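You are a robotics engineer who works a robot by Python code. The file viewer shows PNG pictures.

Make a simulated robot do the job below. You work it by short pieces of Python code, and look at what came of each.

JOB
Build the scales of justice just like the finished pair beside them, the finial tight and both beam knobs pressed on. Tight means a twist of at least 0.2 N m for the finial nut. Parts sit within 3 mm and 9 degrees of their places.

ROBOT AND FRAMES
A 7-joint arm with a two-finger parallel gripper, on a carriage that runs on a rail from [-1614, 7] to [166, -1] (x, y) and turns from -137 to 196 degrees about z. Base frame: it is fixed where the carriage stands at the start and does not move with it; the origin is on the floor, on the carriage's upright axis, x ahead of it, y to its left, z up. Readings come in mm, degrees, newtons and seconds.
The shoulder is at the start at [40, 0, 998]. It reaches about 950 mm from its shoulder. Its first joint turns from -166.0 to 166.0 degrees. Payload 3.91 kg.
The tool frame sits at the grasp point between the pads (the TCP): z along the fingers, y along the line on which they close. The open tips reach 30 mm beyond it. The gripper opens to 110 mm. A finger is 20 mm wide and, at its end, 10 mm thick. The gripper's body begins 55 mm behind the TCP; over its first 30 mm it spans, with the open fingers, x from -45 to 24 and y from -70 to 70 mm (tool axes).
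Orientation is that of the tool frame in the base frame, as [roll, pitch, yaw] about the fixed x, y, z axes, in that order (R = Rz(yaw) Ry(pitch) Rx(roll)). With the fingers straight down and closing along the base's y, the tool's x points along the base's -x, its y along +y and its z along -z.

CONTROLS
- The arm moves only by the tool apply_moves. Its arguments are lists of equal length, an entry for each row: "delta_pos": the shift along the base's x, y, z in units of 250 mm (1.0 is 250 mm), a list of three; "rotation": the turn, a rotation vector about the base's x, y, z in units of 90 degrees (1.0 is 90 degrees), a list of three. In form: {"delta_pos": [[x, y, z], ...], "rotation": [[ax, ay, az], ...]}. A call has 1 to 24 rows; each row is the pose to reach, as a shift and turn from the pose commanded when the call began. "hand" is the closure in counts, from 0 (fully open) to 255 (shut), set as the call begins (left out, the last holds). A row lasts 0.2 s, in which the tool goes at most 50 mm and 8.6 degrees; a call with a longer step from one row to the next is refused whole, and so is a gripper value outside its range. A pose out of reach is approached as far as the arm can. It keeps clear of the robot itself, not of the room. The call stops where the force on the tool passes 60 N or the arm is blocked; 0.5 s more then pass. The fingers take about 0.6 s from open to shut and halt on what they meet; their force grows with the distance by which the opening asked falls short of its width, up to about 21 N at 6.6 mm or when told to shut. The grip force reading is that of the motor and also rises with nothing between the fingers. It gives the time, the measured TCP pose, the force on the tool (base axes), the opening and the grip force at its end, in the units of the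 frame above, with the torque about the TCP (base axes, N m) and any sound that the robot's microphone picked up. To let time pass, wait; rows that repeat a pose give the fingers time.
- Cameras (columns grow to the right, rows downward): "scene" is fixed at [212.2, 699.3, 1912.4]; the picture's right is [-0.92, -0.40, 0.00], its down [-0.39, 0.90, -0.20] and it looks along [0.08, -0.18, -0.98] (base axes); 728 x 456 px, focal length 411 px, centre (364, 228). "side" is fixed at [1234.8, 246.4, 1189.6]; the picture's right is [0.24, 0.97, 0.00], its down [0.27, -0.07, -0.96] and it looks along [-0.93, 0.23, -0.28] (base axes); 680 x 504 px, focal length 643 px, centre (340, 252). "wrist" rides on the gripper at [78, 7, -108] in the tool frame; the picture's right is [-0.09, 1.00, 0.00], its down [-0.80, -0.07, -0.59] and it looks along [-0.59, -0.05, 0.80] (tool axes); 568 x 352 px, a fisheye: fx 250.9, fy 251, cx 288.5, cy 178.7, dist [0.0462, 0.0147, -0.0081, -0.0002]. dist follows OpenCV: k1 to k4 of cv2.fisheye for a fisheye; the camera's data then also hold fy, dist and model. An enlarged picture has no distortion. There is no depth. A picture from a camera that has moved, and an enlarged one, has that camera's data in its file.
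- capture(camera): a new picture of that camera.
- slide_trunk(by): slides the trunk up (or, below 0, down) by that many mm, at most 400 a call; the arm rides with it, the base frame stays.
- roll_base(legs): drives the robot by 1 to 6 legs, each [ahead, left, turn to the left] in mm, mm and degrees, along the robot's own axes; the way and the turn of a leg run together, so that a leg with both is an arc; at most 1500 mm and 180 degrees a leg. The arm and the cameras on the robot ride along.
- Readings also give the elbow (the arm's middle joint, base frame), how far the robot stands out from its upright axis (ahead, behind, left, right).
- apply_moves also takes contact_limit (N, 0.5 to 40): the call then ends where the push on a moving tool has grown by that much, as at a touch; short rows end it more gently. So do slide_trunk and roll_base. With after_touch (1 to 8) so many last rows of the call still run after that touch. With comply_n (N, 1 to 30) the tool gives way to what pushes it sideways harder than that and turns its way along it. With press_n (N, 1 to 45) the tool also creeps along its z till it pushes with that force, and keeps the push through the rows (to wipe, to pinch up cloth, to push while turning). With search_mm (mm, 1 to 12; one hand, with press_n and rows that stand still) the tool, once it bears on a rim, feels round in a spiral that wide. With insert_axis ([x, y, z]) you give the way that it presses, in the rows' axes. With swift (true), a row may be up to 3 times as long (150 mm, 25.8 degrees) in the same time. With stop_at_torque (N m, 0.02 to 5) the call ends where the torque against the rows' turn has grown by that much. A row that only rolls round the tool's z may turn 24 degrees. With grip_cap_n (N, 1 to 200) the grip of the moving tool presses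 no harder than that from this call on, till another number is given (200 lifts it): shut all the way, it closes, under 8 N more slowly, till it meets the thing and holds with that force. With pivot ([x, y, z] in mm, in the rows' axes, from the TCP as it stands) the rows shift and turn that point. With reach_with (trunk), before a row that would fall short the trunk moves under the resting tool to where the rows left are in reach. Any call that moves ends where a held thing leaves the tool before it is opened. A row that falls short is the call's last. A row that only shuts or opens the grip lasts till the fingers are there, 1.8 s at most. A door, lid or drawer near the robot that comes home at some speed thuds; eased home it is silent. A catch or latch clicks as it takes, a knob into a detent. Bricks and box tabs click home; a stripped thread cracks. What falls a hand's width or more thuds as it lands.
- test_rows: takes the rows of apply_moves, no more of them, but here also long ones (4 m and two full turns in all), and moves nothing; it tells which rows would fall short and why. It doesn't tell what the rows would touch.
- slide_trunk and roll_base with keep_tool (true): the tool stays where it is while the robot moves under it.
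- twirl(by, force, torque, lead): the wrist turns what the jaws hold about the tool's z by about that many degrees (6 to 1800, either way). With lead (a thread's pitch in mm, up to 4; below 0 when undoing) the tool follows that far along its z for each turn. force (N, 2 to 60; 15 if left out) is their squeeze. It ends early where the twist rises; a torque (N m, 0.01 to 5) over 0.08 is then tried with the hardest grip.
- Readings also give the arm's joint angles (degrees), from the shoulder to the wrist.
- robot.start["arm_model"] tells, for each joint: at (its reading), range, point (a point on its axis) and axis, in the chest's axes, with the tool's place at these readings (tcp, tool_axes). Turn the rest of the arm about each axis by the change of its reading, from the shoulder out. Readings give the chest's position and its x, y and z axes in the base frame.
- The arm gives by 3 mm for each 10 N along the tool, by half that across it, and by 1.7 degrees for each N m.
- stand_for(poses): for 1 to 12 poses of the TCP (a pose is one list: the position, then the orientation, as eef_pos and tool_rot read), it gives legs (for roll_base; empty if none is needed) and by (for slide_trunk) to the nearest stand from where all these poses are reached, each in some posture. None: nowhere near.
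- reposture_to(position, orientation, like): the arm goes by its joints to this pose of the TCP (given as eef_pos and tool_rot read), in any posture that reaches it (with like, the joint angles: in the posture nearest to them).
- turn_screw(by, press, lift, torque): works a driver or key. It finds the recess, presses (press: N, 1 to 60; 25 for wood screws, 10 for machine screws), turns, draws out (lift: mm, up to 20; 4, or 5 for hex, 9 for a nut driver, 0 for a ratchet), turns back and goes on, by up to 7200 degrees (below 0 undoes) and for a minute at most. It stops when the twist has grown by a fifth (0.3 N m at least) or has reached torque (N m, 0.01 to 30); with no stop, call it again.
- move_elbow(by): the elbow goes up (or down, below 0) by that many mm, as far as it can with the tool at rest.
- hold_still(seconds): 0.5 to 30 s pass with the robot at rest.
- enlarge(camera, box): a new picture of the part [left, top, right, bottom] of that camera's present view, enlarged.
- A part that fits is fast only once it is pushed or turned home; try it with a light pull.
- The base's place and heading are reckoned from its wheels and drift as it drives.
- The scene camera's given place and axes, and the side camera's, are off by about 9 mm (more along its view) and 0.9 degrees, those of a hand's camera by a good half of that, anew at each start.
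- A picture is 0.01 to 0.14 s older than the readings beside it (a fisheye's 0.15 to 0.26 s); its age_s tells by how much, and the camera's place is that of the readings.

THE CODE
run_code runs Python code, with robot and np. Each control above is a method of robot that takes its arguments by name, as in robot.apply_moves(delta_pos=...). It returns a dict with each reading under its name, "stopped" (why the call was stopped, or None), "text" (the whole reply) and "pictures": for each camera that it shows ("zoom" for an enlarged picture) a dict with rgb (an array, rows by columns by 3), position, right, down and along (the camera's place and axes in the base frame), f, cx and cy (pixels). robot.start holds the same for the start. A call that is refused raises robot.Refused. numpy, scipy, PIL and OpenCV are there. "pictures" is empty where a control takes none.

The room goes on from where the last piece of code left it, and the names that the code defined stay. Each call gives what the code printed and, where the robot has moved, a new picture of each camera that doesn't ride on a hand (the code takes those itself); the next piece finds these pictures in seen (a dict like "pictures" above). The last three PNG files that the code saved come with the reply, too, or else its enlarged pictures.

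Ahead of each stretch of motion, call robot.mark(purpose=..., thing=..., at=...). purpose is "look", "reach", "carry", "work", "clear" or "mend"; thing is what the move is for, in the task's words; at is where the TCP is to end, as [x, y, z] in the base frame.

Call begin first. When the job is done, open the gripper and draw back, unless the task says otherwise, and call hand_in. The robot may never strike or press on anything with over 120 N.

Request:
begin()

```text
The code runs in /workdir/runs/start0.
t: 0.0
eef_pos: [449.4, 114.9, 1044.9]
tool_rot: [-179.9, -0.1, -180.0]
contact_force: [-0.4, -0.5, 0.3]
wrist_torque: [-0.01, 0.01, -0.01]
width: 110.2
finger_force: 0.1
joint angles: [-9.6, 7.1, 6.6, 108.4, -0.9, 64.5, 16.6]
elbow: [123.0, 16.6, 1371.8]
trunk travel left (down, up): [-443.0, 147.0]
robot x, y, heading: [0.9, -1.2, 0.1]
stands out: [500.0, 1825.0, 275.0, 209.0]
chest position: [-0.5, 0.5, 997.9]
chest axes: [[1.0, 0.0, 0.0], [0.0, 1.0, 0.0], [0.0, 0.0, 1.0]]
at 0 s; pictures: scene, side
```

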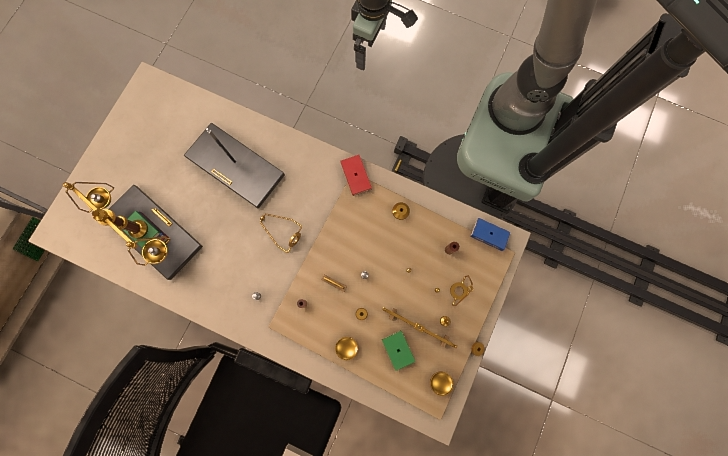

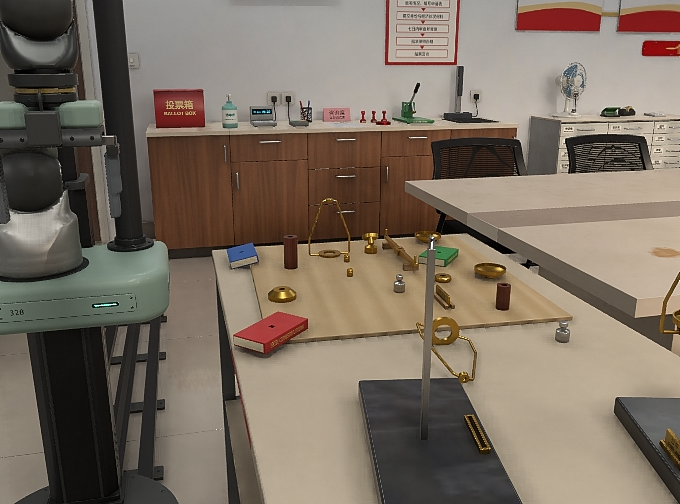

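```python
import numpy as np, cv2, os
from PIL import Image
print(robot.start.keys())
print(robot.start['arm_model'])
print({k:(v if k!='rgb' else v.shape) for k,v in robot.start['pictures']['scene'].items()})
def save(p,name):
    Image.fromarray(p['rgb']).save(name)
r=robot.enlarge(camera='scene',box=[50,150,220,300]); z1=r['pictures']['zoom']; save(z1,'z1.png')
print({k:(v if k!='rgb' else v.shape) for k,v in z1.items()})
r=robot.enlarge(camera='scene',box=[270,240,400,380]); z2=r['pictures']['zoom']; save(z2,'z2.png')
r=robot.enlarge(camera='scene',box=[375,255,505,405]); z3=r['pictures']['zoom']; save(z3,'z3.png')
print(os.getcwd())
```

```text
dict_keys(['stopped', 'text', 't', 'eef_pos', 'tool_rot', 'contact_force', 'wrist_torque', 'width', 'finger_force', 'joint angles', 'elbow', 'trunk travel left (down, up)', 'robot x, y, heading', 'stands out', 'chest position', 'chest axes', 'pictures', 'arm_model'])
{'at': [-9.63, 7.12, 6.64, 108.4, -0.91, 64.52, 16.61], 'range': [[-164.0, 164.0], [-84.0, 118.0], [-147.0, 147.0], [2.0, 147.0], [-164.0, 164.0], [-115.0, 115.0], [-172.0, 172.0]], 'point': [[40.0, 0.0, -160.0], [40.0, 0.0, 0.0], [53.9, 2.4, 113.1], [122.5, 18.4, 372.4], [237.9, 52.2, 357.0], [449.7, 115.4, 251.7], [449.7, 115.4, 181.7]], 'axis': [[0.0, 0.0, -1.0], [-0.1673, 0.9859, 0.0], [0.1223, 0.0207, 0.9923], [-0.2793, 0.9601, 0.0143], [0.8651, 0.2581, -0.4301], [-0.2858, 0.9583, 0.0], [0.0, 0.0, -1.0]], 'slides': [False, False, False, False, False, False, False], 'tcp': [449.7, 115.4, 46.7], 'tool_axes': [[-1.0, 0.0, 0.0], [0.0, 1.0, 0.0], [0.0, 0.0, -1.0]]}
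{'position': array([ 212.2,  699.3, 1912.4]), 'right': array([-0.9187, -0.395 ,  0.    ]), 'down': array([-0.387 ,  0.9001, -0.2002]), 'along': array([ 0.0791, -0.1839, -0.9798]), 'f': 411.3, 'cx': 364.0, 'cy': 228.0, 'age_s': 0.062, 'rgb': (456, 728, 3)}
{'position': array([ 212.2,  699.3, 1912.4]), 'right': array([-0.9187, -0.395 ,  0.    ]), 'down': array([-0.387 ,  0.9001, -0.2002]), 'along': array([ 0.0791, -0.1839, -0.9798]), 'f': 1250.5, 'cx': 1060.2, 'cy': 237.1, 'age_s': 0.062, 'rgb': (456, 728, 3)}
/workdir/runs/start0
at 0 s; pictures: z1.png, z2.png, z3.png
```

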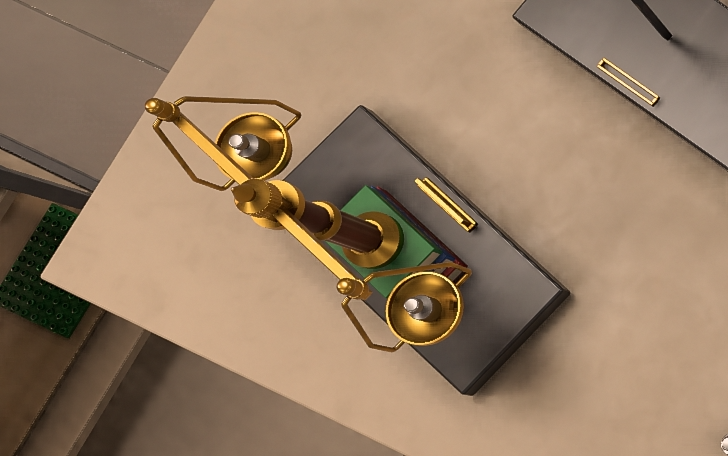

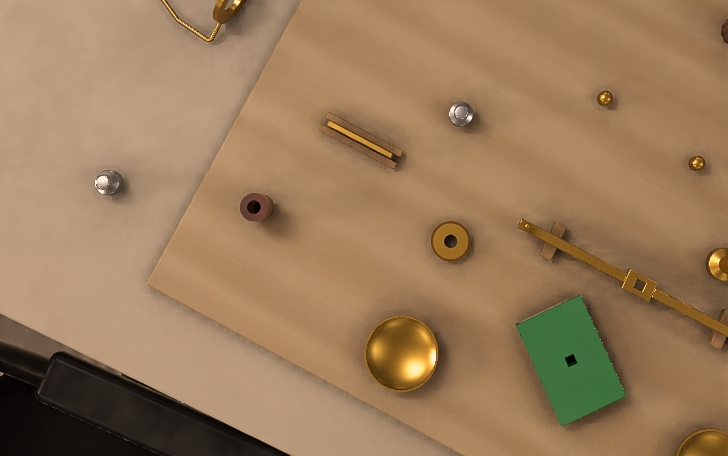

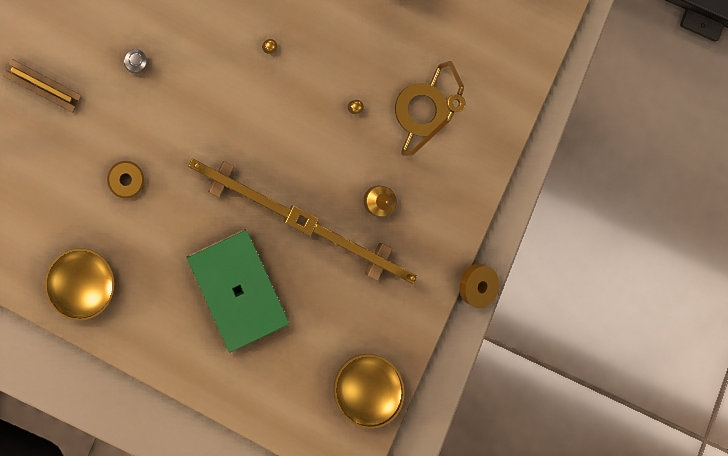

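```python
Z={}
def zoom(cam,box,name):
    r=robot.enlarge(camera=cam,box=box); z=r['pictures']['zoom']; Z[name]=z; save(z,name+'.png'); return z
zoom('side',[210,180,400,370],'s1')
zoom('side',[370,200,590,370],'s2')
zoom('side',[350,220,680,504],'s3')
```

```text
at 0 s; pictures: s1.png, s2.png, s3.png
```

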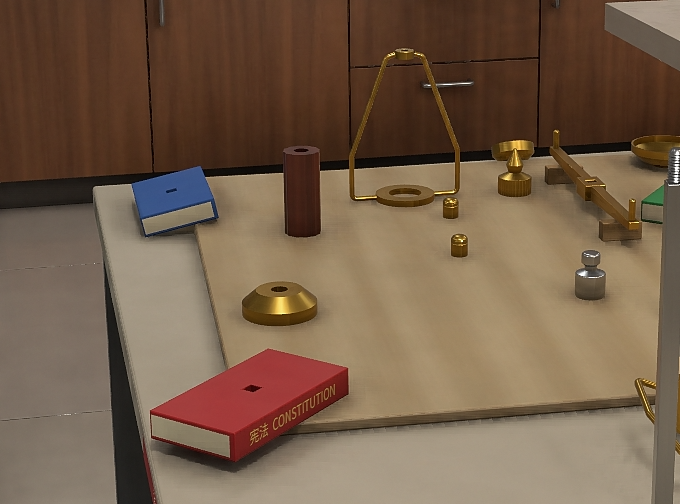

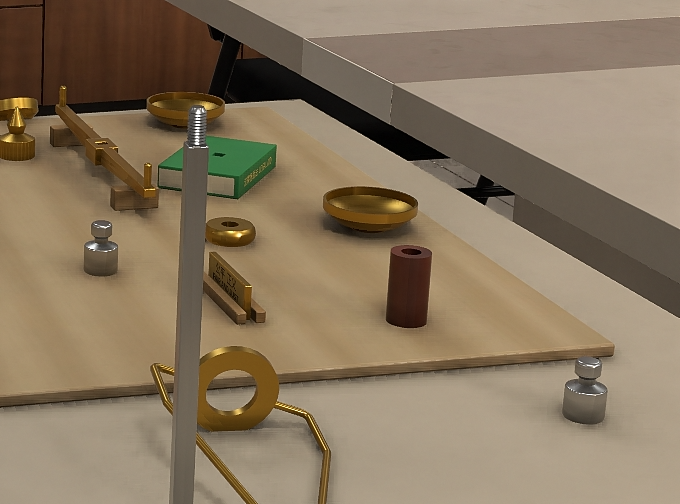

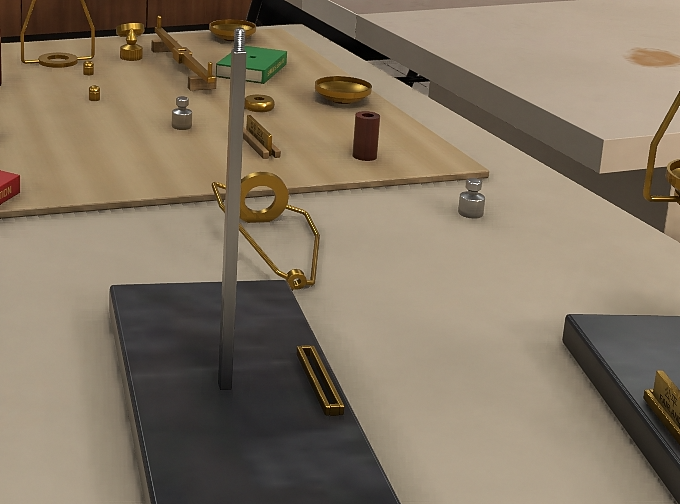

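```python
zoom('scene',[55,170,176,246],'m1')
zoom('scene',[95,195,216,285],'m2')
zoom('scene',[170,115,305,215],'b1')
```

```text
at 0 s; pictures: m1.png, m2.png, b1.png
```

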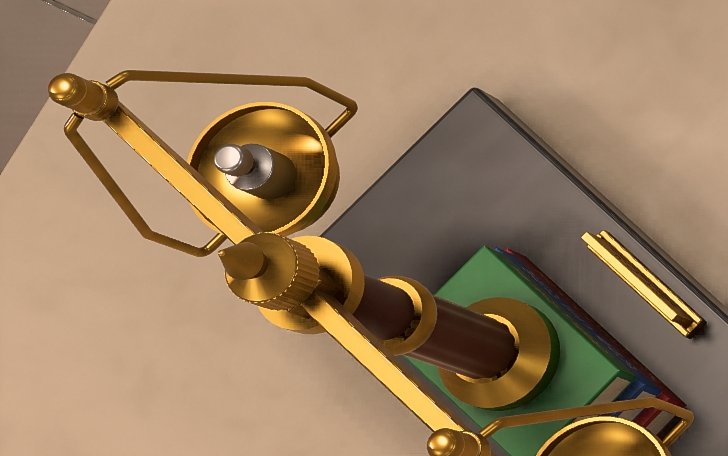

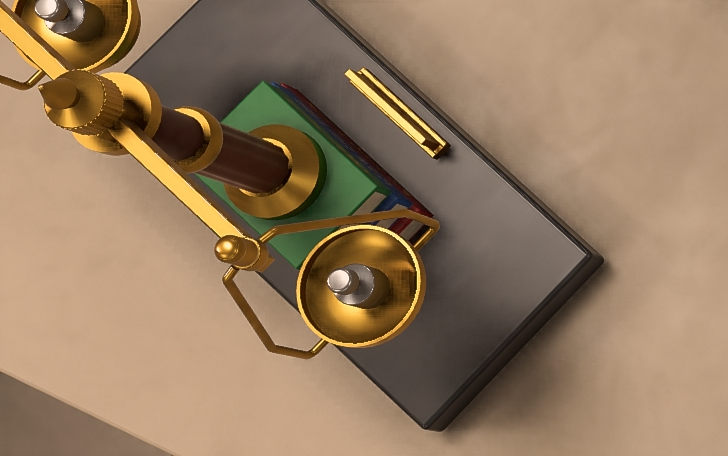

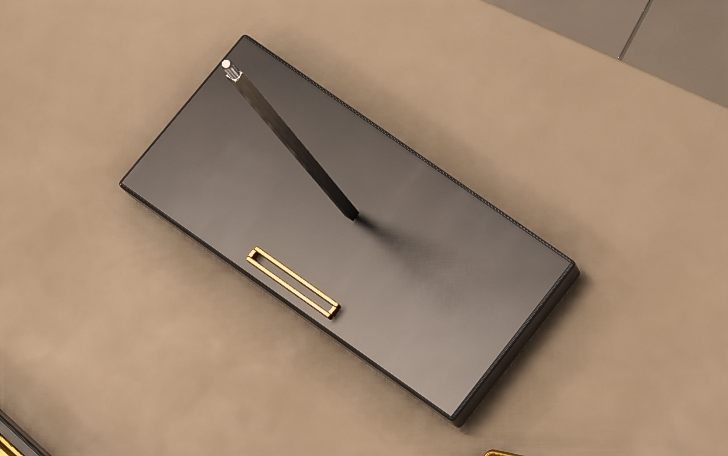

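```python
zoom('scene',[235,195,356,271],'h1')
zoom('scene',[325,145,446,230],'h2')
zoom('scene',[415,205,536,315],'h3')
```

```text
at 0 s; pictures: h1.png, h2.png, h3.png
```

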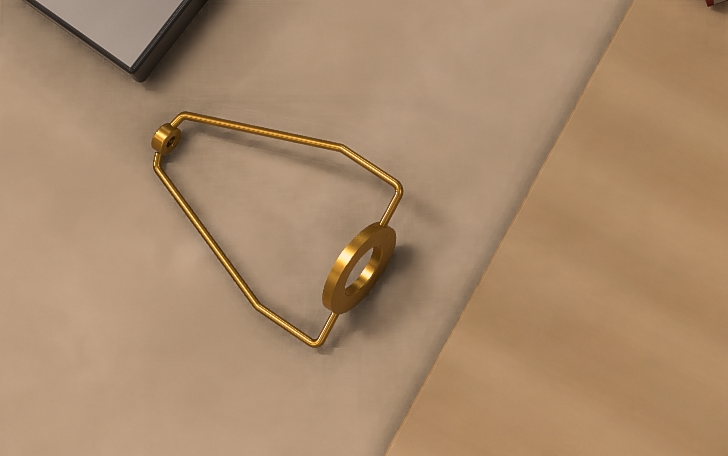

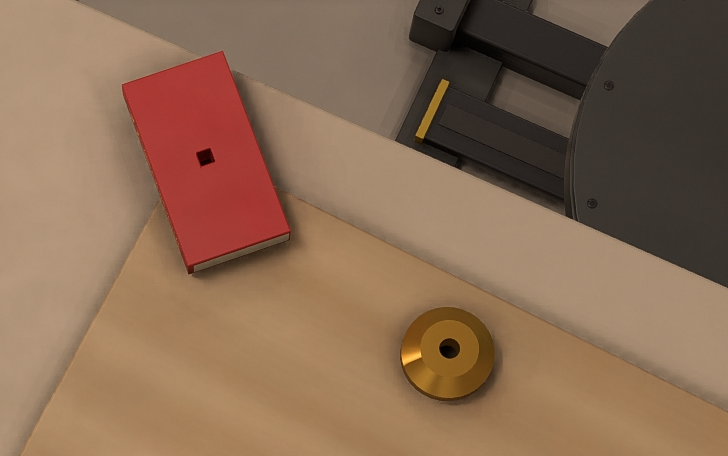

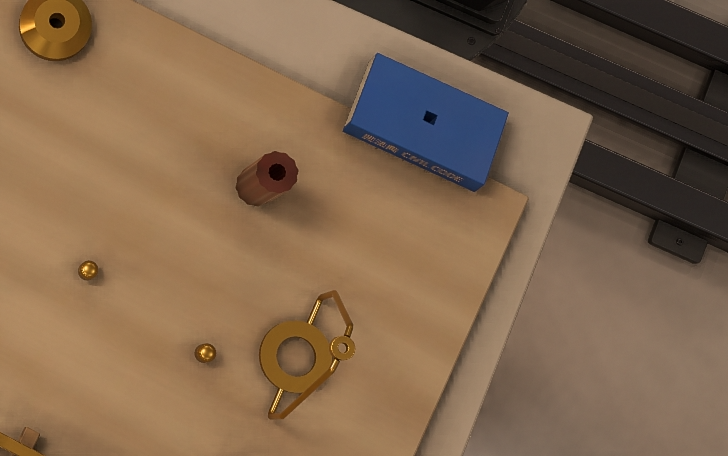

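```python
zoom('side',[215,220,328,304],'s4')
zoom('side',[320,200,433,300],'s5')
zoom('side',[405,225,518,320],'s6')
```

```text
at 0 s; pictures: s4.png, s5.png, s6.png
```

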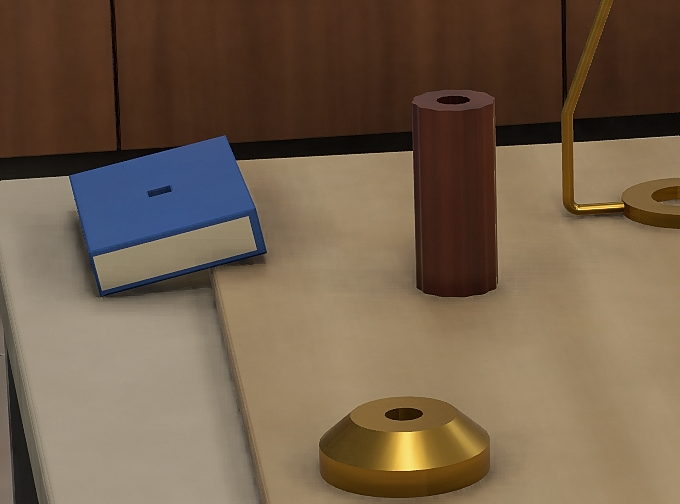

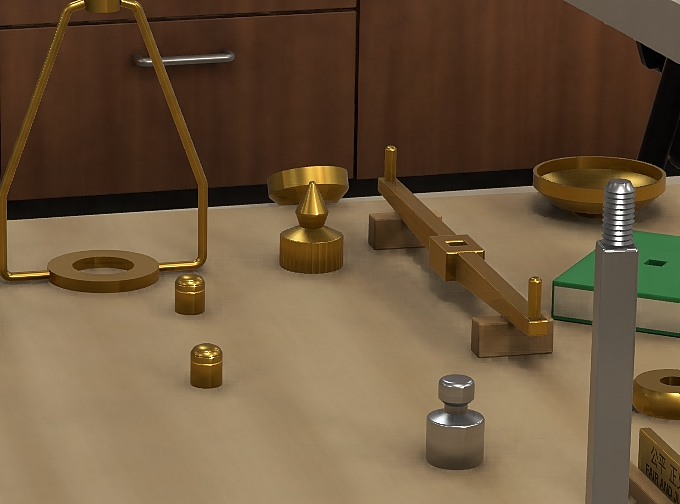

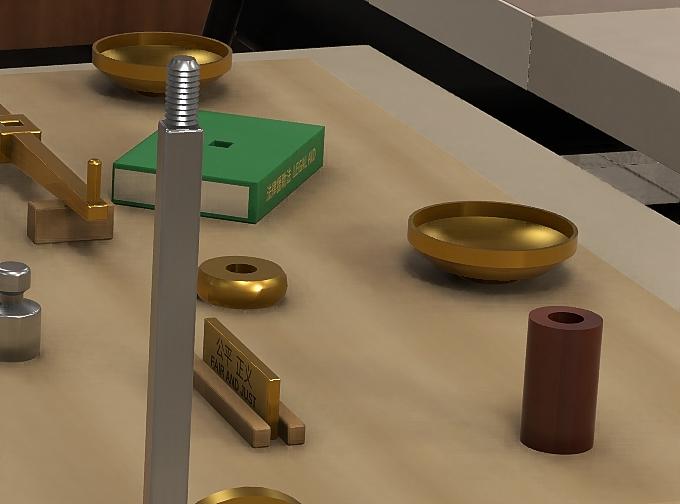

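```python
zoom('side',[400,305,513,389],'s7')
zoom('side',[400,385,513,469],'s8')
zoom('side',[580,260,680,504],'s9')
```

```text
at 0 s; pictures: s7.png, s8.png, s9.png
```

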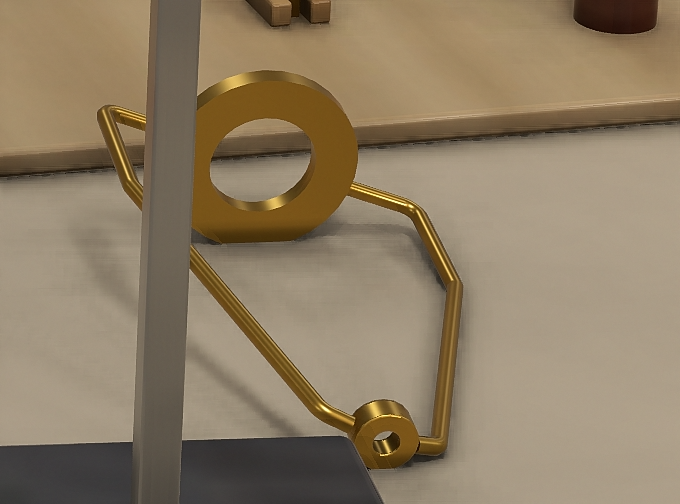

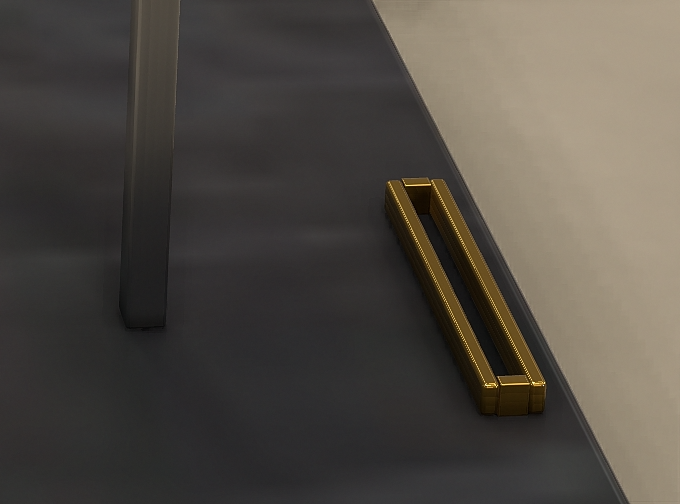

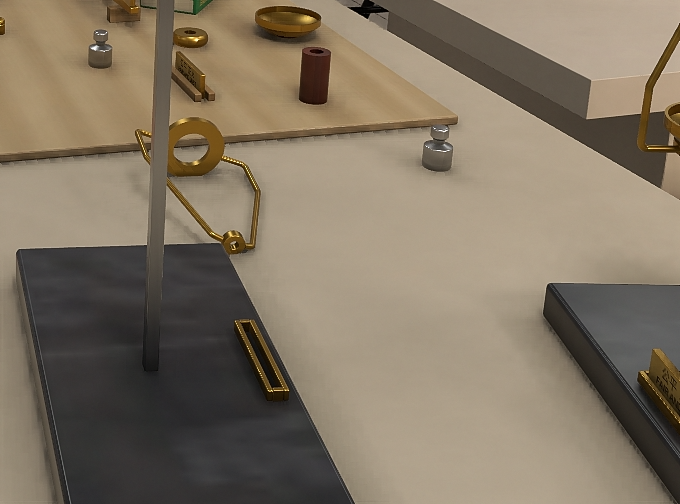

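```python
Z['z1']=z1;Z['z2']=z2;Z['z3']=z3
Z['scene']=robot.start['pictures']['scene'];Z['side']=robot.start['pictures']['side']
def ray(p,u,v):
    if isinstance(p,str): p=Z[p]
    if 'dist' in p and p['dist'] is not None:
        K=np.array([[p['f'],0,p['cx']],[0,p.get('fy',p['f']),p['cy']],[0,0,1]])
        xy=cv2.fisheye.undistortPoints(np.array([[[u,v]]],float),K,np.array(p['dist'],float))[0,0]
    else: xy=((u-p['cx'])/p['f'],(v-p['cy'])/p['f'])
    d=p['along']+xy[0]*p['right']+xy[1]*p['down']
    return np.array(p['position'],float),d/np.linalg.norm(d)
def tri(obs):
    A=np.zeros((3,3));b=np.zeros(3);R=[ray(*o) for o in obs]
    for o,d in R:
        M=np.eye(3)-np.outer(d,d);A+=M;b+=M@o
    X=np.linalg.solve(A,b)
    return X,[np.linalg.norm(np.cross(X-o,d)) for o,d in R]
def onz(p,u,v,z):
    o,d=ray(p,u,v);return o+d*(z-o[2])/d[2]
np.set_printoptions(precision=1,suppress=True,linewidth=160)
P={'rodtop':[('b1',226,64),('s5',620,183)],
'rodbase':[('b1',354,216),('s8',143,320)],
'red':[('h2',205.5,157),('s1',253,388)],
'foot':[('h2',449.5,348),('s4',404,414)],
'long':[('h3',277,172),('s4',453,100)],
'blue':[('h3',430,117),('s4',160,191)],
'short':[('z2',254,207),('s6',566,317)],
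'bead':[('z2',451,241),('s6',241,268)],
'green':[('z2',571,360),('s6',222,144)],
'beam':[('z2',639,285),('s5',457,243)],
'w1':[('z2',461,112),('s5',456,379)],
'w2':[('z2',102,182),('s2',588,360)],
'eye1':[('h3',342.5,348),('s1',404,51)],
'ring1':[('h3',295.5,356),('s5',103,265)],
'pan1':[('z2',401.5,353.5),('s6',493,222)],
'pan2':[('z3',369.5,390.5),('s6',162,46)],
'k1':[('h3',88.5,270),('s5',206,346)],
'k2':[('h3',205.5,353),('s5',190,276)],
'boardcorner':[('z2',149,285),('s2',614,346)],
'basec1':[('b1',573,262),('s3',112,286)],
'basec2':[('b1',454,418),('s3',286,281)],
'tablec':[('h3',591,116),('s1',94,187)],
}
for k,o in P.items():
    X,e=tri(o);print(k,X,np.array(e))
```

```text
rodtop [ 701.9  466.4 1039.8] [1.3 1.3]
rodbase [701.9 466.9 829.2] [0.8 0.8]
red [379.4 363.7 830. ] [2.2 2.2]
foot [225.2 405.4 829.8] [4.5 4.5]
long [ 63.1 450.9 875.6] [6.9 6.9]
blue [-22.1 365.6 827. ] [7.8 7.8]
short [364.1 738.8 856.9] [4.3 4.3]
bead [213.5 701.  826.9] [5.7 5.7]
green [ 91.8 745.8 833.5] [7.1 7.1]
beam [ 65.2 672.1 839. ] [7.4 7.4]
w1 [246.3 606.  845.4] [5.2 5.2]
w2 [485.  769.5 839.6] [4.2 4.2]
eye1 [  0.2 543.2 931.4] [8. 8.]
ring1 [  2.  543.  820.5] [8. 8.]
pan1 [214.4 793.9 836.9] [6.1 6.1]
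pan2 [-36.5 774.3 837.4] [8.7 8.7]
k1 [144.  546.9 829.7] [6.6 6.6]
k2 [ 56.5 565.1 830. ] [7.8 7.8]
boardcorner [420.6 828.9 816.1] [4.4 4.4]
basec1 [566.7 439.6 828.1] [0.2 0.2]
basec2 [589.5 555.9 828.6] [0.3 0.3]
tablec [-125.2  314.   804. ] [9.6 9.6]
at 0 s; pictures: none, as the robot has not moved
```

```python
zoom('scene',[325,0,446,80],'g1')
zoom('side',[0,0,200,260],'g2')
w=robot.capture(camera='wrist')['pictures']['wrist'];Z['w0']=w;save(w,'w0.png')
print({k:(v if k!='rgb' else v.shape) for k,v in w.items()})
```

```text
{'position': array([ 372.6,  124. , 1153.9]), 'right': array([ 0.1,  1. , -0. ]), 'down': array([ 0.8, -0.1,  0.6]), 'along': array([ 0.6, -0.1, -0.8]), 'f': 250.9, 'cx': 288.5, 'cy': 178.7, 'fy': 251.0, 'dist': array([ 0.,  0., -0., -0.]), 'model': 'fisheye', 'age_s': 0.171, 'rgb': (352, 568, 3)}
at 0 s; pictures: g1.png, g2.png, w0.png
```

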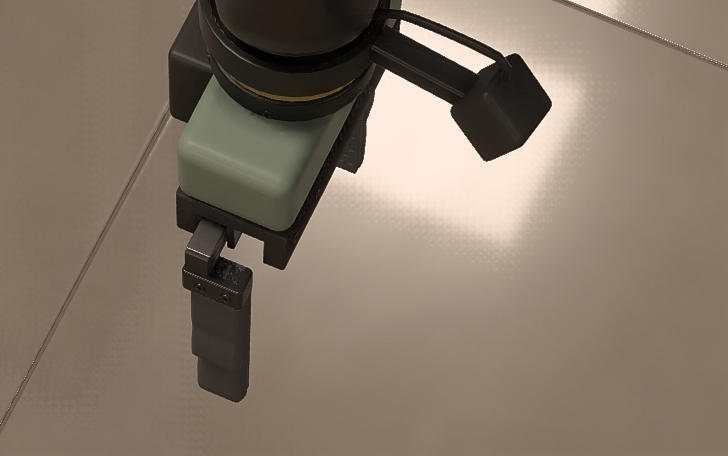

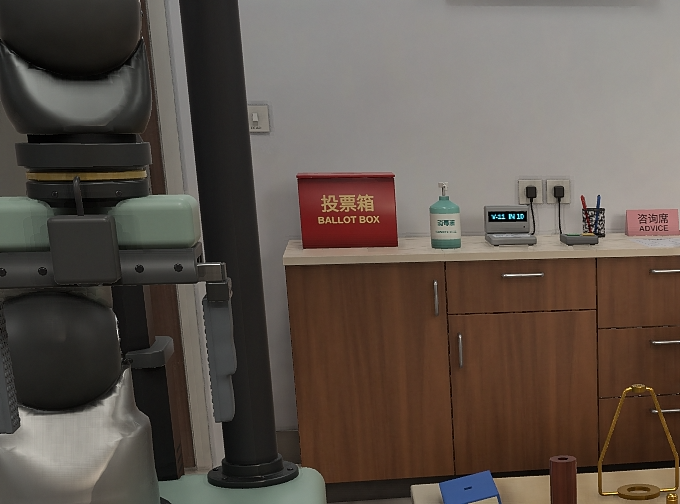

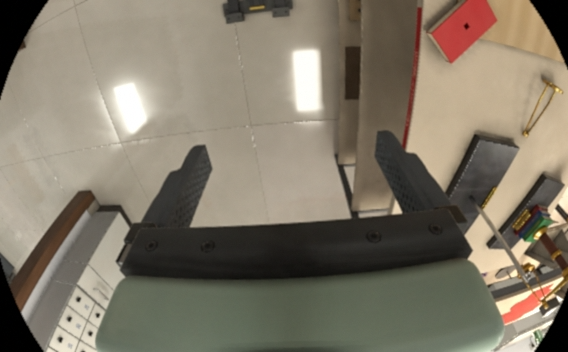

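```python
zoom('wrist',[470,165,568,310],'w1')
zoom('wrist',[505,195,565,250],'w2')
zoom('wrist',[410,0,568,150],'w3')
np.set_printoptions(precision=3,suppress=True,linewidth=160)
print({k:(v if k!='rgb' else v.shape) for k,v in Z['w1'].items()})
print({k:(v if k!='rgb' else v.shape) for k,v in Z['w0'].items()})
```

```text
{'position': array([ 372.6,  124. , 1153.9]), 'right': array([ 0.088,  0.996, -0.001]), 'down': array([ 0.8  , -0.07 ,  0.596]), 'along': array([ 0.593, -0.053, -0.803]), 'f': 254.6, 'cx': 21.8, 'cy': 21.8, 'age_s': 0.171, 'rgb': (568, 568, 3)}
{'position': array([ 372.6,  124. , 1153.9]), 'right': array([ 0.088,  0.996, -0.001]), 'down': array([ 0.8  , -0.07 ,  0.596]), 'along': array([ 0.593, -0.053, -0.803]), 'f': 250.9, 'cx': 288.5, 'cy': 178.7, 'fy': 251.0, 'dist': array([ 0.046,  0.015, -0.008, -0.   ]), 'model': 'fisheye', 'age_s': 0.171, 'rgb': (352, 568, 3)}
at 0 s; pictures: w1.png, w2.png, w3.png
```

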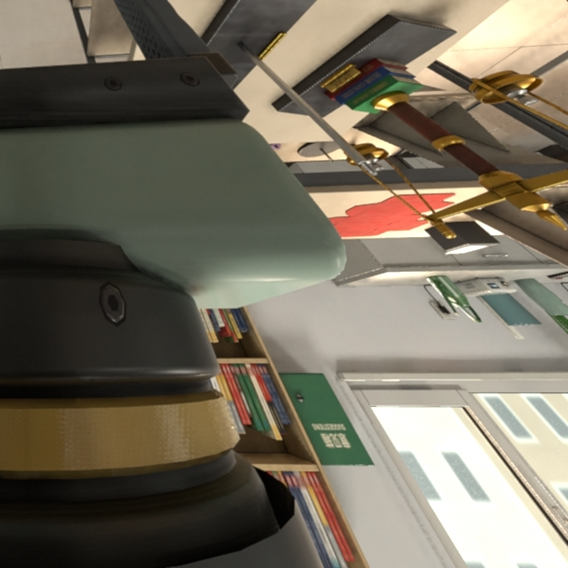

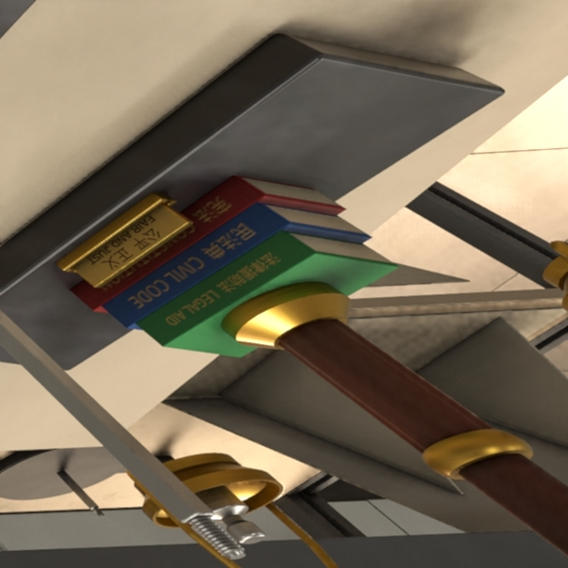

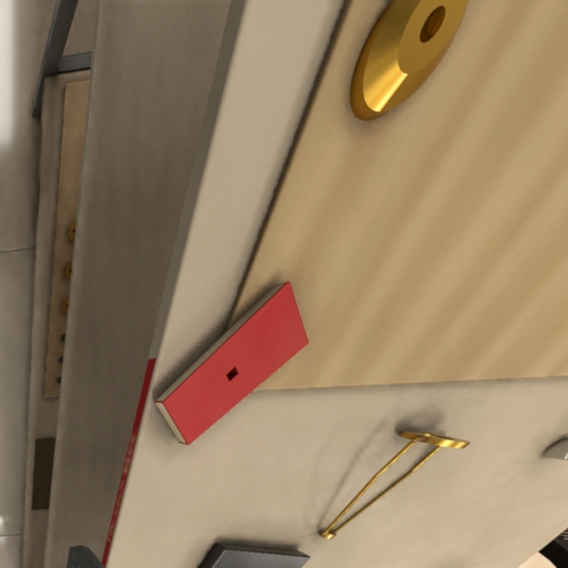

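```python
def proj(p,X):
    if isinstance(p,str): p=Z[p]
    X=np.atleast_2d(np.array(X,float))-p['position']
    c=np.stack([X@p['right'],X@p['down'],X@p['along']],1)
    if p.get('dist') is not None:
        r=np.hypot(c[:,0],c[:,1]);th=np.arctan2(r,c[:,2]);k=p['dist']
        td=th*(1+k[0]*th**2+k[1]*th**4+k[2]*th**6+k[3]*th**8)
        return np.stack([p['cx']+p['f']*td*c[:,0]/np.maximum(r,1e-9),p['cy']+p['fy']*td*c[:,1]/np.maximum(r,1e-9)],1)
    return np.stack([p['cx']+p['f']*c[:,0]/c[:,2],p['cy']+p['f']*c[:,1]/c[:,2]],1)
def upright(src,target,span,name,n=700,up=(0,0,1)):
    p=Z[src];a=np.array(target,float)-p['position'];D=np.linalg.norm(a);a/=D
    r=np.cross(a,up);r/=np.linalg.norm(r);d=np.cross(a,r);f=n*D/span
    u,v=np.meshgrid(np.arange(n),np.arange(n))
    X=p['position']+a+((u-n/2)/f)[...,None]*r+((v-n/2)/f)[...,None]*d
    uv=proj(p,X.reshape(-1,3)).reshape(n,n,2).astype(np.float32)
    im=cv2.remap(p['rgb'],uv[...,0],uv[...,1],cv2.INTER_CUBIC)
    q=dict(rgb=im,position=p['position'],right=r,down=d,along=a,f=f,cx=n/2,cy=n/2);Z[name]=q;save(q,name+'.png');return q
def zoomat(cam,X,half,name):
    p=robot.capture(camera=cam)['pictures'][cam]
    u,v=proj(p,X)[0];H,W=p['rgb'].shape[:2]
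    box=[max(0,u-half),max(0,v-half),min(W,u+half),min(H,v+half)]
    return zoom(cam,[float(round(b,1)) for b in box],name)
print(onz('z1',160*0+367,240,890), onz('z1',361,106,829),onz('z1',563,291,829),onz('z1',464,393,829))
zoom('wrist',[505,215,568,300],'w4')
upright('w4',[790,780,960],330,'u1')
upright('w2',[770,770,870],200,'u2')
zoom('wrist',[335,0,375,60],'w5')
```

```text
[824.925 738.048 890.   ] [927.849 634.435 829.   ] [680.989 712.397 829.   ] [717.758 825.069 829.   ]
at 0 s; pictures: u1.png, u2.png, w5.png
```

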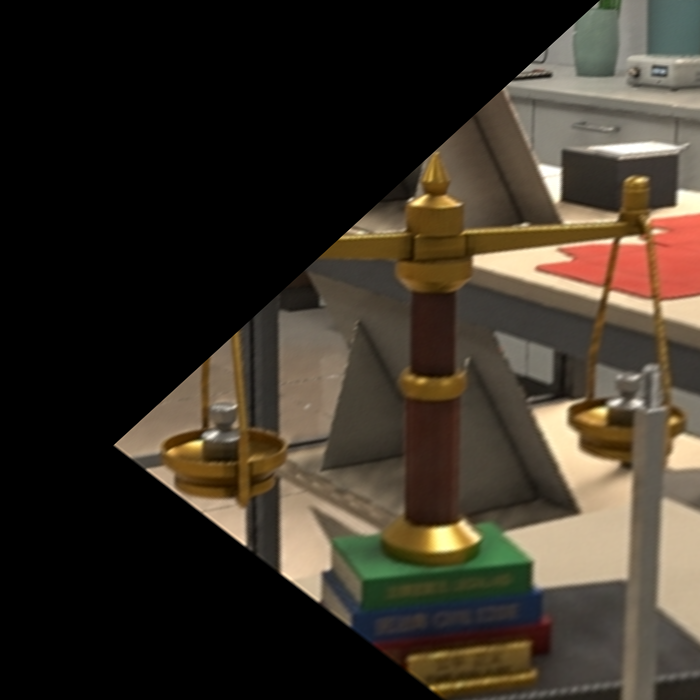

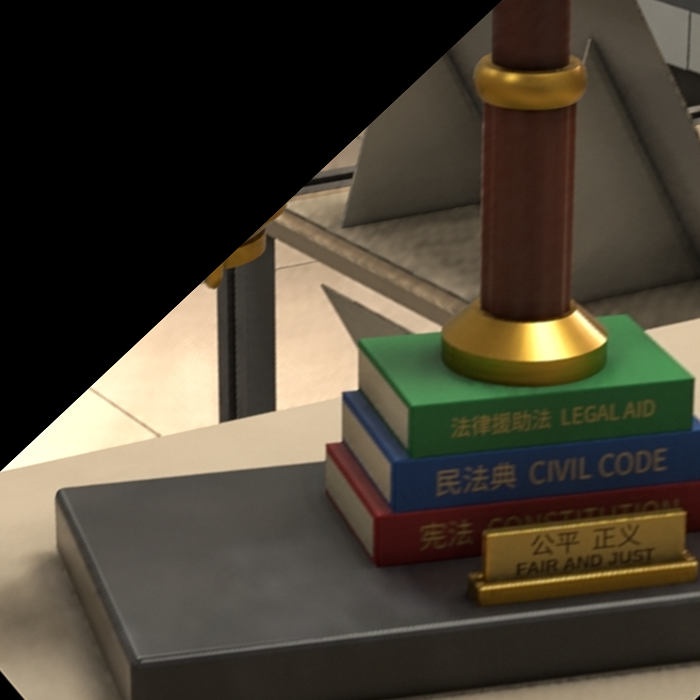

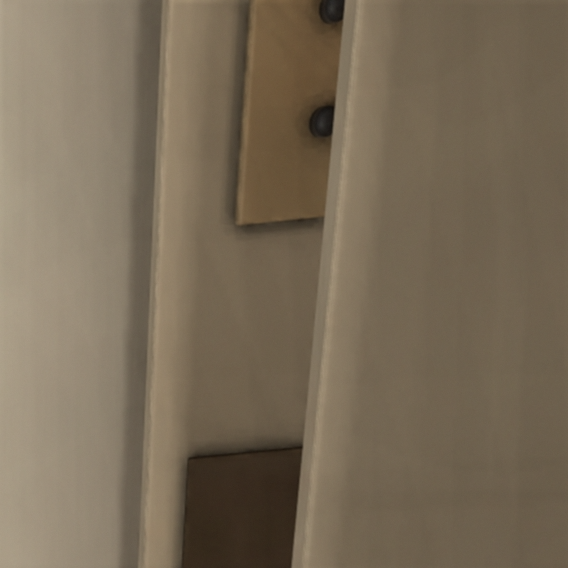

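```python
def zc(cam,u,v,name):
    hw,hh=(60.6,38) if cam=='scene' else (56.6,42)
    W,H=(728,456) if cam=='scene' else (680,504)
    u=min(max(u,hw),W-hw);v=min(max(v,hh),H-hh)
    return zoom(cam,[u-hw,v-hh,u+hw,v+hh],name)
zc('scene',450,345,'c1');zc('scene',385,335,'c2');zc('scene',345,292,'c3')
print(Z['c1']['f'])
```

```text
2468.0
at 0 s; pictures: c1.png, c2.png, c3.png
```

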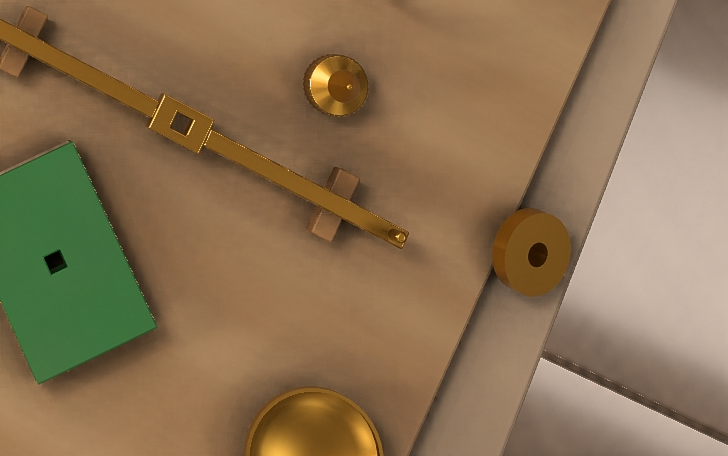

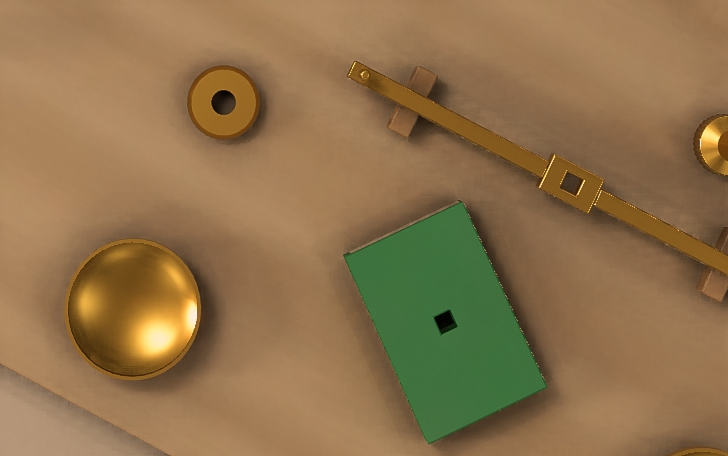

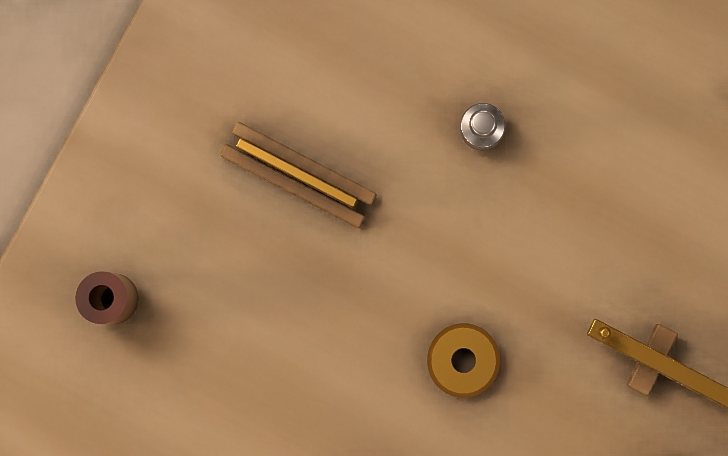

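```python
from scipy.spatial.transform import Rotation as Rot, Slerp
from scipy.optimize import least_squares
AM=robot.start['arm_model']
q0=np.array(AM['at']);QR=np.array(AM['range']);AP=np.array(AM['point']);AX=np.array(AM['axis']);AX=AX/np.linalg.norm(AX,axis=1)[:,None]
def rv(a,t):
    K=np.array([[0,-a[2],a[1]],[a[2],0,-a[0]],[-a[1],a[0],0]]);return np.eye(3)+np.sin(t)*K+(1-np.cos(t))*K@K
def Rz(d): return rv(np.array([0,0,1.]),np.radians(d))
def fk(q,stand):
    R=Rz(stand[2]);t=np.array([stand[0],stand[1],stand[3]],float);pts=[]
    for i in range(7):
        pts.append(R@AP[i]+t)
        Ri=rv(AX[i],np.radians(q[i]-q0[i]));t=t+R@(AP[i]-Ri@AP[i]);R=R@Ri
    return R@np.array(AM['tcp'])+t,R@np.array(AM['tool_axes']).T,np.array(pts)
def tool(phi,th,up=True):
    # fingers point to azimuth phi, tilted th from straight down; up: camera on the upper side
    p,t=np.radians([phi,th]);h=np.array([np.cos(p),np.sin(p),0]);z=h*np.sin(t)+np.array([0,0,-np.cos(t)])
    x=h*np.cos(t)+np.array([0,0,np.sin(t)])
    if not up:x=-x
    return np.stack([x,np.cross(z,x),z],1)
def ik(p,R,stand,seed,w=0.02):
    def f(q):
        a,B,_=fk(q,stand);return np.r_[a-p,200*Rot.from_matrix(B@R.T).as_rotvec(),w*(q-seed)]
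    s=least_squares(f,np.clip(seed,QR[:,0]+1,QR[:,1]-1),bounds=(QR[:,0],QR[:,1]),max_nfev=60)
    return s.x,np.linalg.norm(s.fun[:6])
def rpy(R): return Rot.from_matrix(R).as_euler('xyz',degrees=True)
np.set_printoptions(precision=1,suppress=True,linewidth=170)
print(fk(q0,[0,0,0,998])[0], fk(np.zeros(7),[0,0,0,998]))
def best(p,R,stand):
    out=[]
    a=np.degrees(np.arctan2(p[1]-stand[1],p[0]-stand[0]))-stand[2]
    for j3 in(-50,0,50):
      for j7 in(-140,0,140):
        q,e=ik(np.array(p,float),R,stand,np.array([-a,50,j3,50,0,50,j7]))
        if e<1: out.append((np.min(np.minimum(q-QR[:,0],QR[:,1]-q)),q))
    out.sort(key=lambda x:-x[0]);return out
for stand in ([166,-1,55,998],[166,-1,55,1100]):
  print(stand)
  for n,p,phi,th,up in [('rodtop',[690,468,1065],-11,50,1),('rodbot',[690,468,855],-11,50,1),('rodtop79',[699,452,1065],79,50,1),('rodbot79',[699,452,890],79,50,1),
    ('red',[369,375,840],-47,50,1),('blue',[-37,366,840],0,50,1),('green',[82,735,840],47,50,1),('greenD',[82,735,840],47,42,0),('fin',[702,466,1060],41,0,0),('farknob',[800,440,1060],35,30,0),('cap',[-100,680,845],110,50,1)]:
    o=best(p,tool(phi,th,up),stand);print(n,[(round(m),q) for m,q in o[:2]])
```

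```text
[ 449.7  115.4 1044.7] (array([  40.1,   -0. , 1943. ]), array([[ 1., -0.,  0.],
       [ 0.,  1., -0.],
       [-0.,  0.,  1.]]), array([[  40. ,    0. ,  838. ],
       [  40. ,    0. ,  998. ],
       [  40. ,    0. , 1112. ],
       [  77.9,   -0. , 1378. ],
       [  40. ,   -0. , 1493.2],
       [  40.1,   -0. , 1738. ],
       [  40.1,   -0. , 1808. ]]))
[166, -1, 55, 998]
rodtop [(67, array([-18.7,  35.4, -31.6,  80.4, -35.1,  47.6, -98.5])), (66, array([-14.7,  34.1, -25. ,  80.4, -40.2,  49.3, -95.5]))]
rodbot [(58, array([ -5.3,  48.5, -10.2,  88.9, -66.9,  40.7, -61.7])), (58, array([-17.5,  51.8, -28.7,  88.9, -49.1,  31.8, -71. ]))]
rodtop79 [(59, array([ 17.2,  27.7, -12.2,  88.3,  64.2,  47.5,  90.6])), (59, array([  7. ,  29.5, -26.8,  88.3,  71.3,  52.6,  87.8]))]
rodbot79 [(51, array([ 15.2,  41.8, -14.9,  96.5,  89.8,  43.8,  60.7])), (51, array([ 15.1,  41.8, -15.1,  96.5,  89.9,  43.9,  60.6]))]
red [(33, array([-63.9,  50.5, -48.4, 114.4,  -7.3,  56.8, -53.9])), (33, array([-31.9,  38.3,  -7.2, 114.4, -36.7,  66.9, -26.1]))]
blue [(42, array([-115.9,   51.5,  -43. ,  105.4,   -4.1,   68.6,  -47.5])), (42, array([-100.1,   44.1,  -21.1,  105.4,  -19.7,   71.6,  -32.4]))]
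green [(63, array([-50. ,  55.4,   8.2,  76.9, -76.5,  50.6, -64.3])), (62, array([-62.1,  55.7, -11.7,  76.9, -60.1,  40.9, -69.7]))]
greenD [(63, array([-47.8,  54.8,   9.5,  74.4, -65.4,  48.5, 104.9])), (63, array([-59.8,  54.9, -10.9,  74.4, -46.4,  40. ,  96.6]))]
fin [(23, array([14.7, 49.5, -0. , 38.8,  0. , 91.8, -0.8])), (23, array([16.7, 49.6,  5.7, 38.8, -4.3, 91.8,  0.8]))]
farknob [(59, array([ 44.4,  46.7,  47.6,  60.9, -42.2,  55.9,  19.4])), (59, array([ 36.1,  42.1,  28.6,  60.9, -24.6,  51.6,  11.3]))]
cap [(51, array([ -88.9,   54.6,  -41.8,   95.5,  -49.3,  -21.3, -102.9])), (38, array([ -22.8,   63.3,   57.2,   95.5, -125.9,   38.7,  -87.3]))]
[166, -1, 55, 1100]
rodtop [(60, array([-26.8,  46.4, -44.4,  87. , -24.9,  34.6, -96.5])), (60, array([  2.9,  38.4,   1.8,  87. , -65.4,  50.7, -73.2]))]
rodbot [(59, array([  4.2,  59.3,   3.8,  86.2, -85.1,  46.4, -46.9])), (57, array([-10.6,  60.9, -18.1,  86.2, -67.3,  33.3, -51.9]))]
rodtop79 [(52, array([18.8, 34.5, -9.9, 94.7, 77. , 42.2, 73.4])), (52, array([ 11.6,  35.6, -20. ,  94.7,  81.8,  46.7,  72.1]))]
rodbot79 [(52, array([  9.6,  54.6, -22.8,  95.3, 105.8,  50. ,  48.5])), (52, array([ 19. ,  52.4,  -9.6,  95.3, 100.5,  41.9,  45.8]))]
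red [(36, array([-47.1,  55.8, -25.6, 111.1, -21.3,  51.6, -33.8])), (36, array([-61.5,  64.6, -44.2, 111.1,   2.2,  48.9, -54.4]))]
blue [(45, array([-100.6,   57.5,  -21.5,  102.1,  -15.3,   62.5,  -30.9])), (45, array([-114.9,   65.1,  -41.1,  102.1,    4.8,   61.1,  -48.3]))]
green [(52, array([-54. ,  66. ,   1.7,  73.3, -78.6,  45.4, -55.8])), (51, array([-64.7,  67.3, -16.5,  73.3, -60.7,  35.6, -61.4]))]
greenD [(53, array([-51.7,  64.9,   2.9,  71.6, -67.4,  42. , 112.6])), (52, array([-62.4,  66. , -15.6,  71.6, -46.4,  33.4, 103.5]))]
fin [(39, array([14.7, 49.6, -0. , 54.7,  0. , 75.7, -0.8])), (39, array([15.5, 49.6,  1.6, 54.7, -1.2, 75.7, -0.2]))]
farknob [(69, array([ 38.6,  46.7,  30.8,  70.8, -33.4,  39.6,  18.6])), (69, array([ 30.8,  44.3,  16.3,  70.8, -17.3,  36.8,   9.2]))]
cap [(46, array([ -93.5,   72.2,  -49.7,   92.4,  -35.8,  -30.5, -101.1])), (25, array([ -75.3,   60.2,  -21.2,   92.5,  -13.6,  -20.8, -147.2]))]
at 0 s; pictures: none, as the robot has not moved
```

```python
for uv in [(458,160),(470,175),(535,198),(545,190),(572,100),(497,75)]: print(uv,onz('scene',*uv,840))
for uv in [(141,62),(530,230),(447,445),(29,242)]: print('table',uv,onz('scene',*uv,808))
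from PIL import ImageDraw
def patches(items,name,h=20,s=6,cols=4):
    # items: (label,pic,u,v); crops around (u,v) with a small cross; the tile's centre is (u,v)
    T=2*h*s;rows=(len(items)+cols-1)//cols;M=Image.new('RGB',(cols*T,rows*T))
    for i,(l,p,u,v) in enumerate(items):
        im=Z[p]['rgb'];A=np.array([[s,0,T/2-s*u],[0,s,T/2-s*v]],float)
        t=Image.fromarray(cv2.warpAffine(im,A,(T,T),flags=cv2.INTER_CUBIC));d=ImageDraw.Draw(t);c=T/2
        for a,b in((3,9),(-9,-3)): d.line([c+a,c,c+b,c],fill=(0,255,255));d.line([c,c+a,c,c+b],fill=(0,255,255))
        d.text((3,2),f'{l} {p} {u:.1f},{v:.1f}',fill=(255,255,0));d.rectangle([0,0,T-1,T-1],outline=(0,0,0))
        M.paste(t,((i%cols)*T,(i//cols)*T))
    M.save(name+'.png')
zc('scene',365,185,'c4');zc('side',270,325,'s10');zc('scene',480,245,'c5')
```

```text
(458, 160) [136.4 220.1 840. ]
(470, 175) [ 91.  247.8 840. ]
(535, 198) [-92.9 239.6 840. ]
(545, 190) [-110.7  207.5  840. ]
(572, 100) [-97.6 -76.5 840. ]
(497, 75) [124.5 -66.5 840. ]
table (141, 62) [1113.2  290.2  808. ]
table (530, 230) [-118.4  317.6  808. ]
table (447, 445) [-103.7  914.3  808. ]
table (29, 242) [1123.6  887.9  808. ]
at 0 s; pictures: c4.png, s10.png, c5.png
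```

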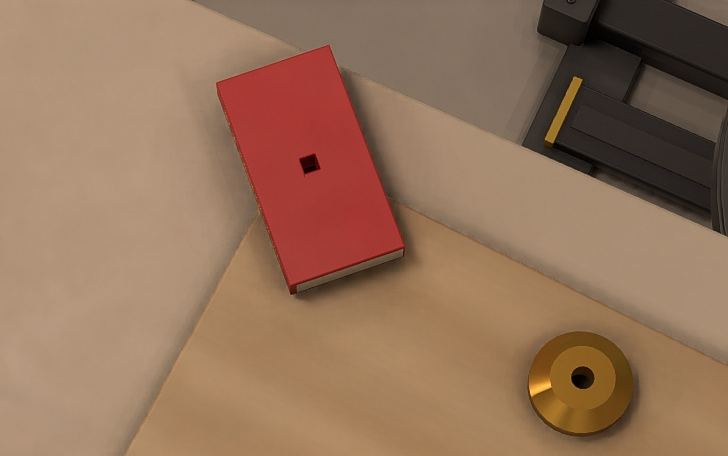

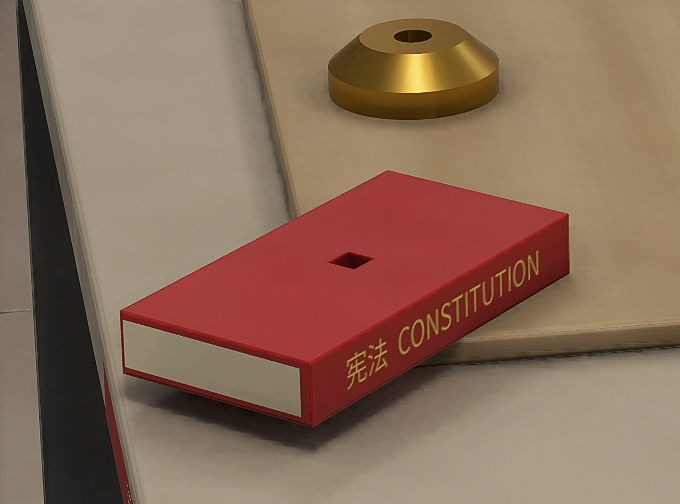

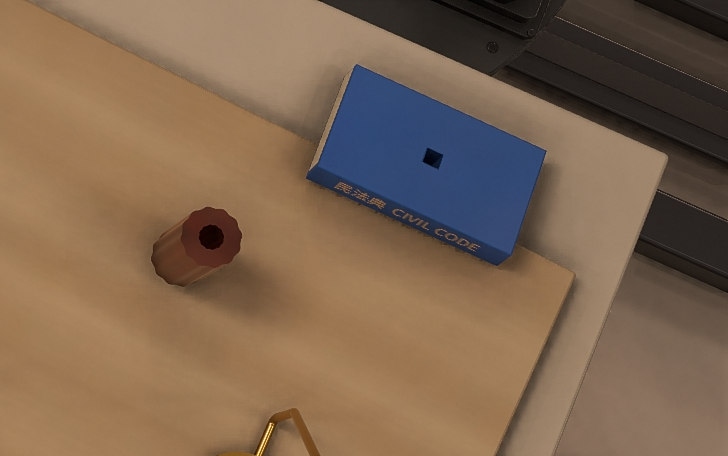

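```python
from scipy.ndimage import map_coordinates, gaussian_filter
_G={}
def gim(p,sig=0.8):
    k=(p,id(Z[p]['rgb']),sig)
    if k not in _G: _G[k]=np.stack([gaussian_filter(Z[p]['rgb'][...,c].astype(float),sig) for c in range(3)],2)
    return _G[k]
def edge_search(p,uv,n,r,sig=0.8,bias=0.3):
    im=gim(p,sig);ts=np.arange(-r-1,r+1.01,0.25)
    pts=uv[:,None,:]+ts[None,:,None]*n[:,None,:]
    v=np.stack([map_coordinates(im[...,c],[pts[...,1],pts[...,0]],order=1,mode='nearest') for c in range(3)],2)
    g=np.linalg.norm(v[:,8:]-v[:,:-8],axis=2);tt=ts[4:-4]
    i=np.argmax(g*(1-bias*(tt/r)**2),1);H,W=im.shape[:2]
    ok=(i>0)&(i<len(tt)-1)&(uv[:,0]>2)&(uv[:,0]<W-3)&(uv[:,1]>2)&(uv[:,1]<H-3)
    return uv+tt[i][:,None]*n,g[np.arange(len(i)),i]*ok
def fitline(p,a,b,r=3,t0=.08,t1=.92):
    a=np.array(a,float);b=np.array(b,float);d=(b-a)/np.linalg.norm(b-a);n=np.array([-d[1],d[0]])
    t=np.linspace(t0,t1,40);uv=a+t[:,None]*(b-a);e,g=edge_search(p,uv,np.tile(n,(40,1)),r)
    off=(e-uv)@n;m=g>3
    s=least_squares(lambda x:(x[0]+x[1]*t-off)[m],[0,0],loss='cauchy',f_scale=.4).x
    return a+s[0]*n,b+(s[0]+s[1])*n
def quad(p,C,r=3):
    L=[fitline(p,C[i],C[(i+1)%len(C)],r) for i in range(len(C))];out=[]
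    for i in range(len(C)):
        l1=np.cross(np.r_[L[i-1][0],1],np.r_[L[i-1][1],1]);l2=np.cross(np.r_[L[i][0],1],np.r_[L[i][1],1]);x=np.cross(l1,l2);out.append(x[:2]/x[2])
    return np.array(out)
OBS={}
def ob(n,p,u,v,s=1.): OBS.setdefault(n,{})[p]=(float(u),float(v),s)
def obq(names,p,C,r=2.5):
    Q=quad(p,C,r)
    for n,q in zip(names,Q):
        if n: ob(n,p,*q)
    return Q
obq(['r1','r2','r3','r4'],'c4',[(217,83),(330,45.5),(404,247),(290,285)])
obq(['r1','r2','r3','r4'],'s10',[(312,364),(121,310),(388,170),(569,213)])
obq(['r1','r2','r3','r4'],'w3',[(186,443),(162,401),(289,282),(310,342)])
obq(['b1','b2','b3','b4'],'c5',[(356,65),(546,151),(511,254),(321,169)])
obq(['b1','b2','b3','b4'],'s4',[(92,253),(69,176),(225,136),(254,208)])
obq(['g1','g2','g3','g4'],'c2',[(345,255),(461,202),(547,386),(429,442)])
ob('g1','s6',257,183);ob('g2','s6',113,164);ob('g4','s6',325,126)
patches([(n,p,o[0],o[1]) for n in OBS for p,o in OBS[n].items()],'p1',h=16,s=6,cols=7)
```

```text
at 0 s; pictures: p1.png
```

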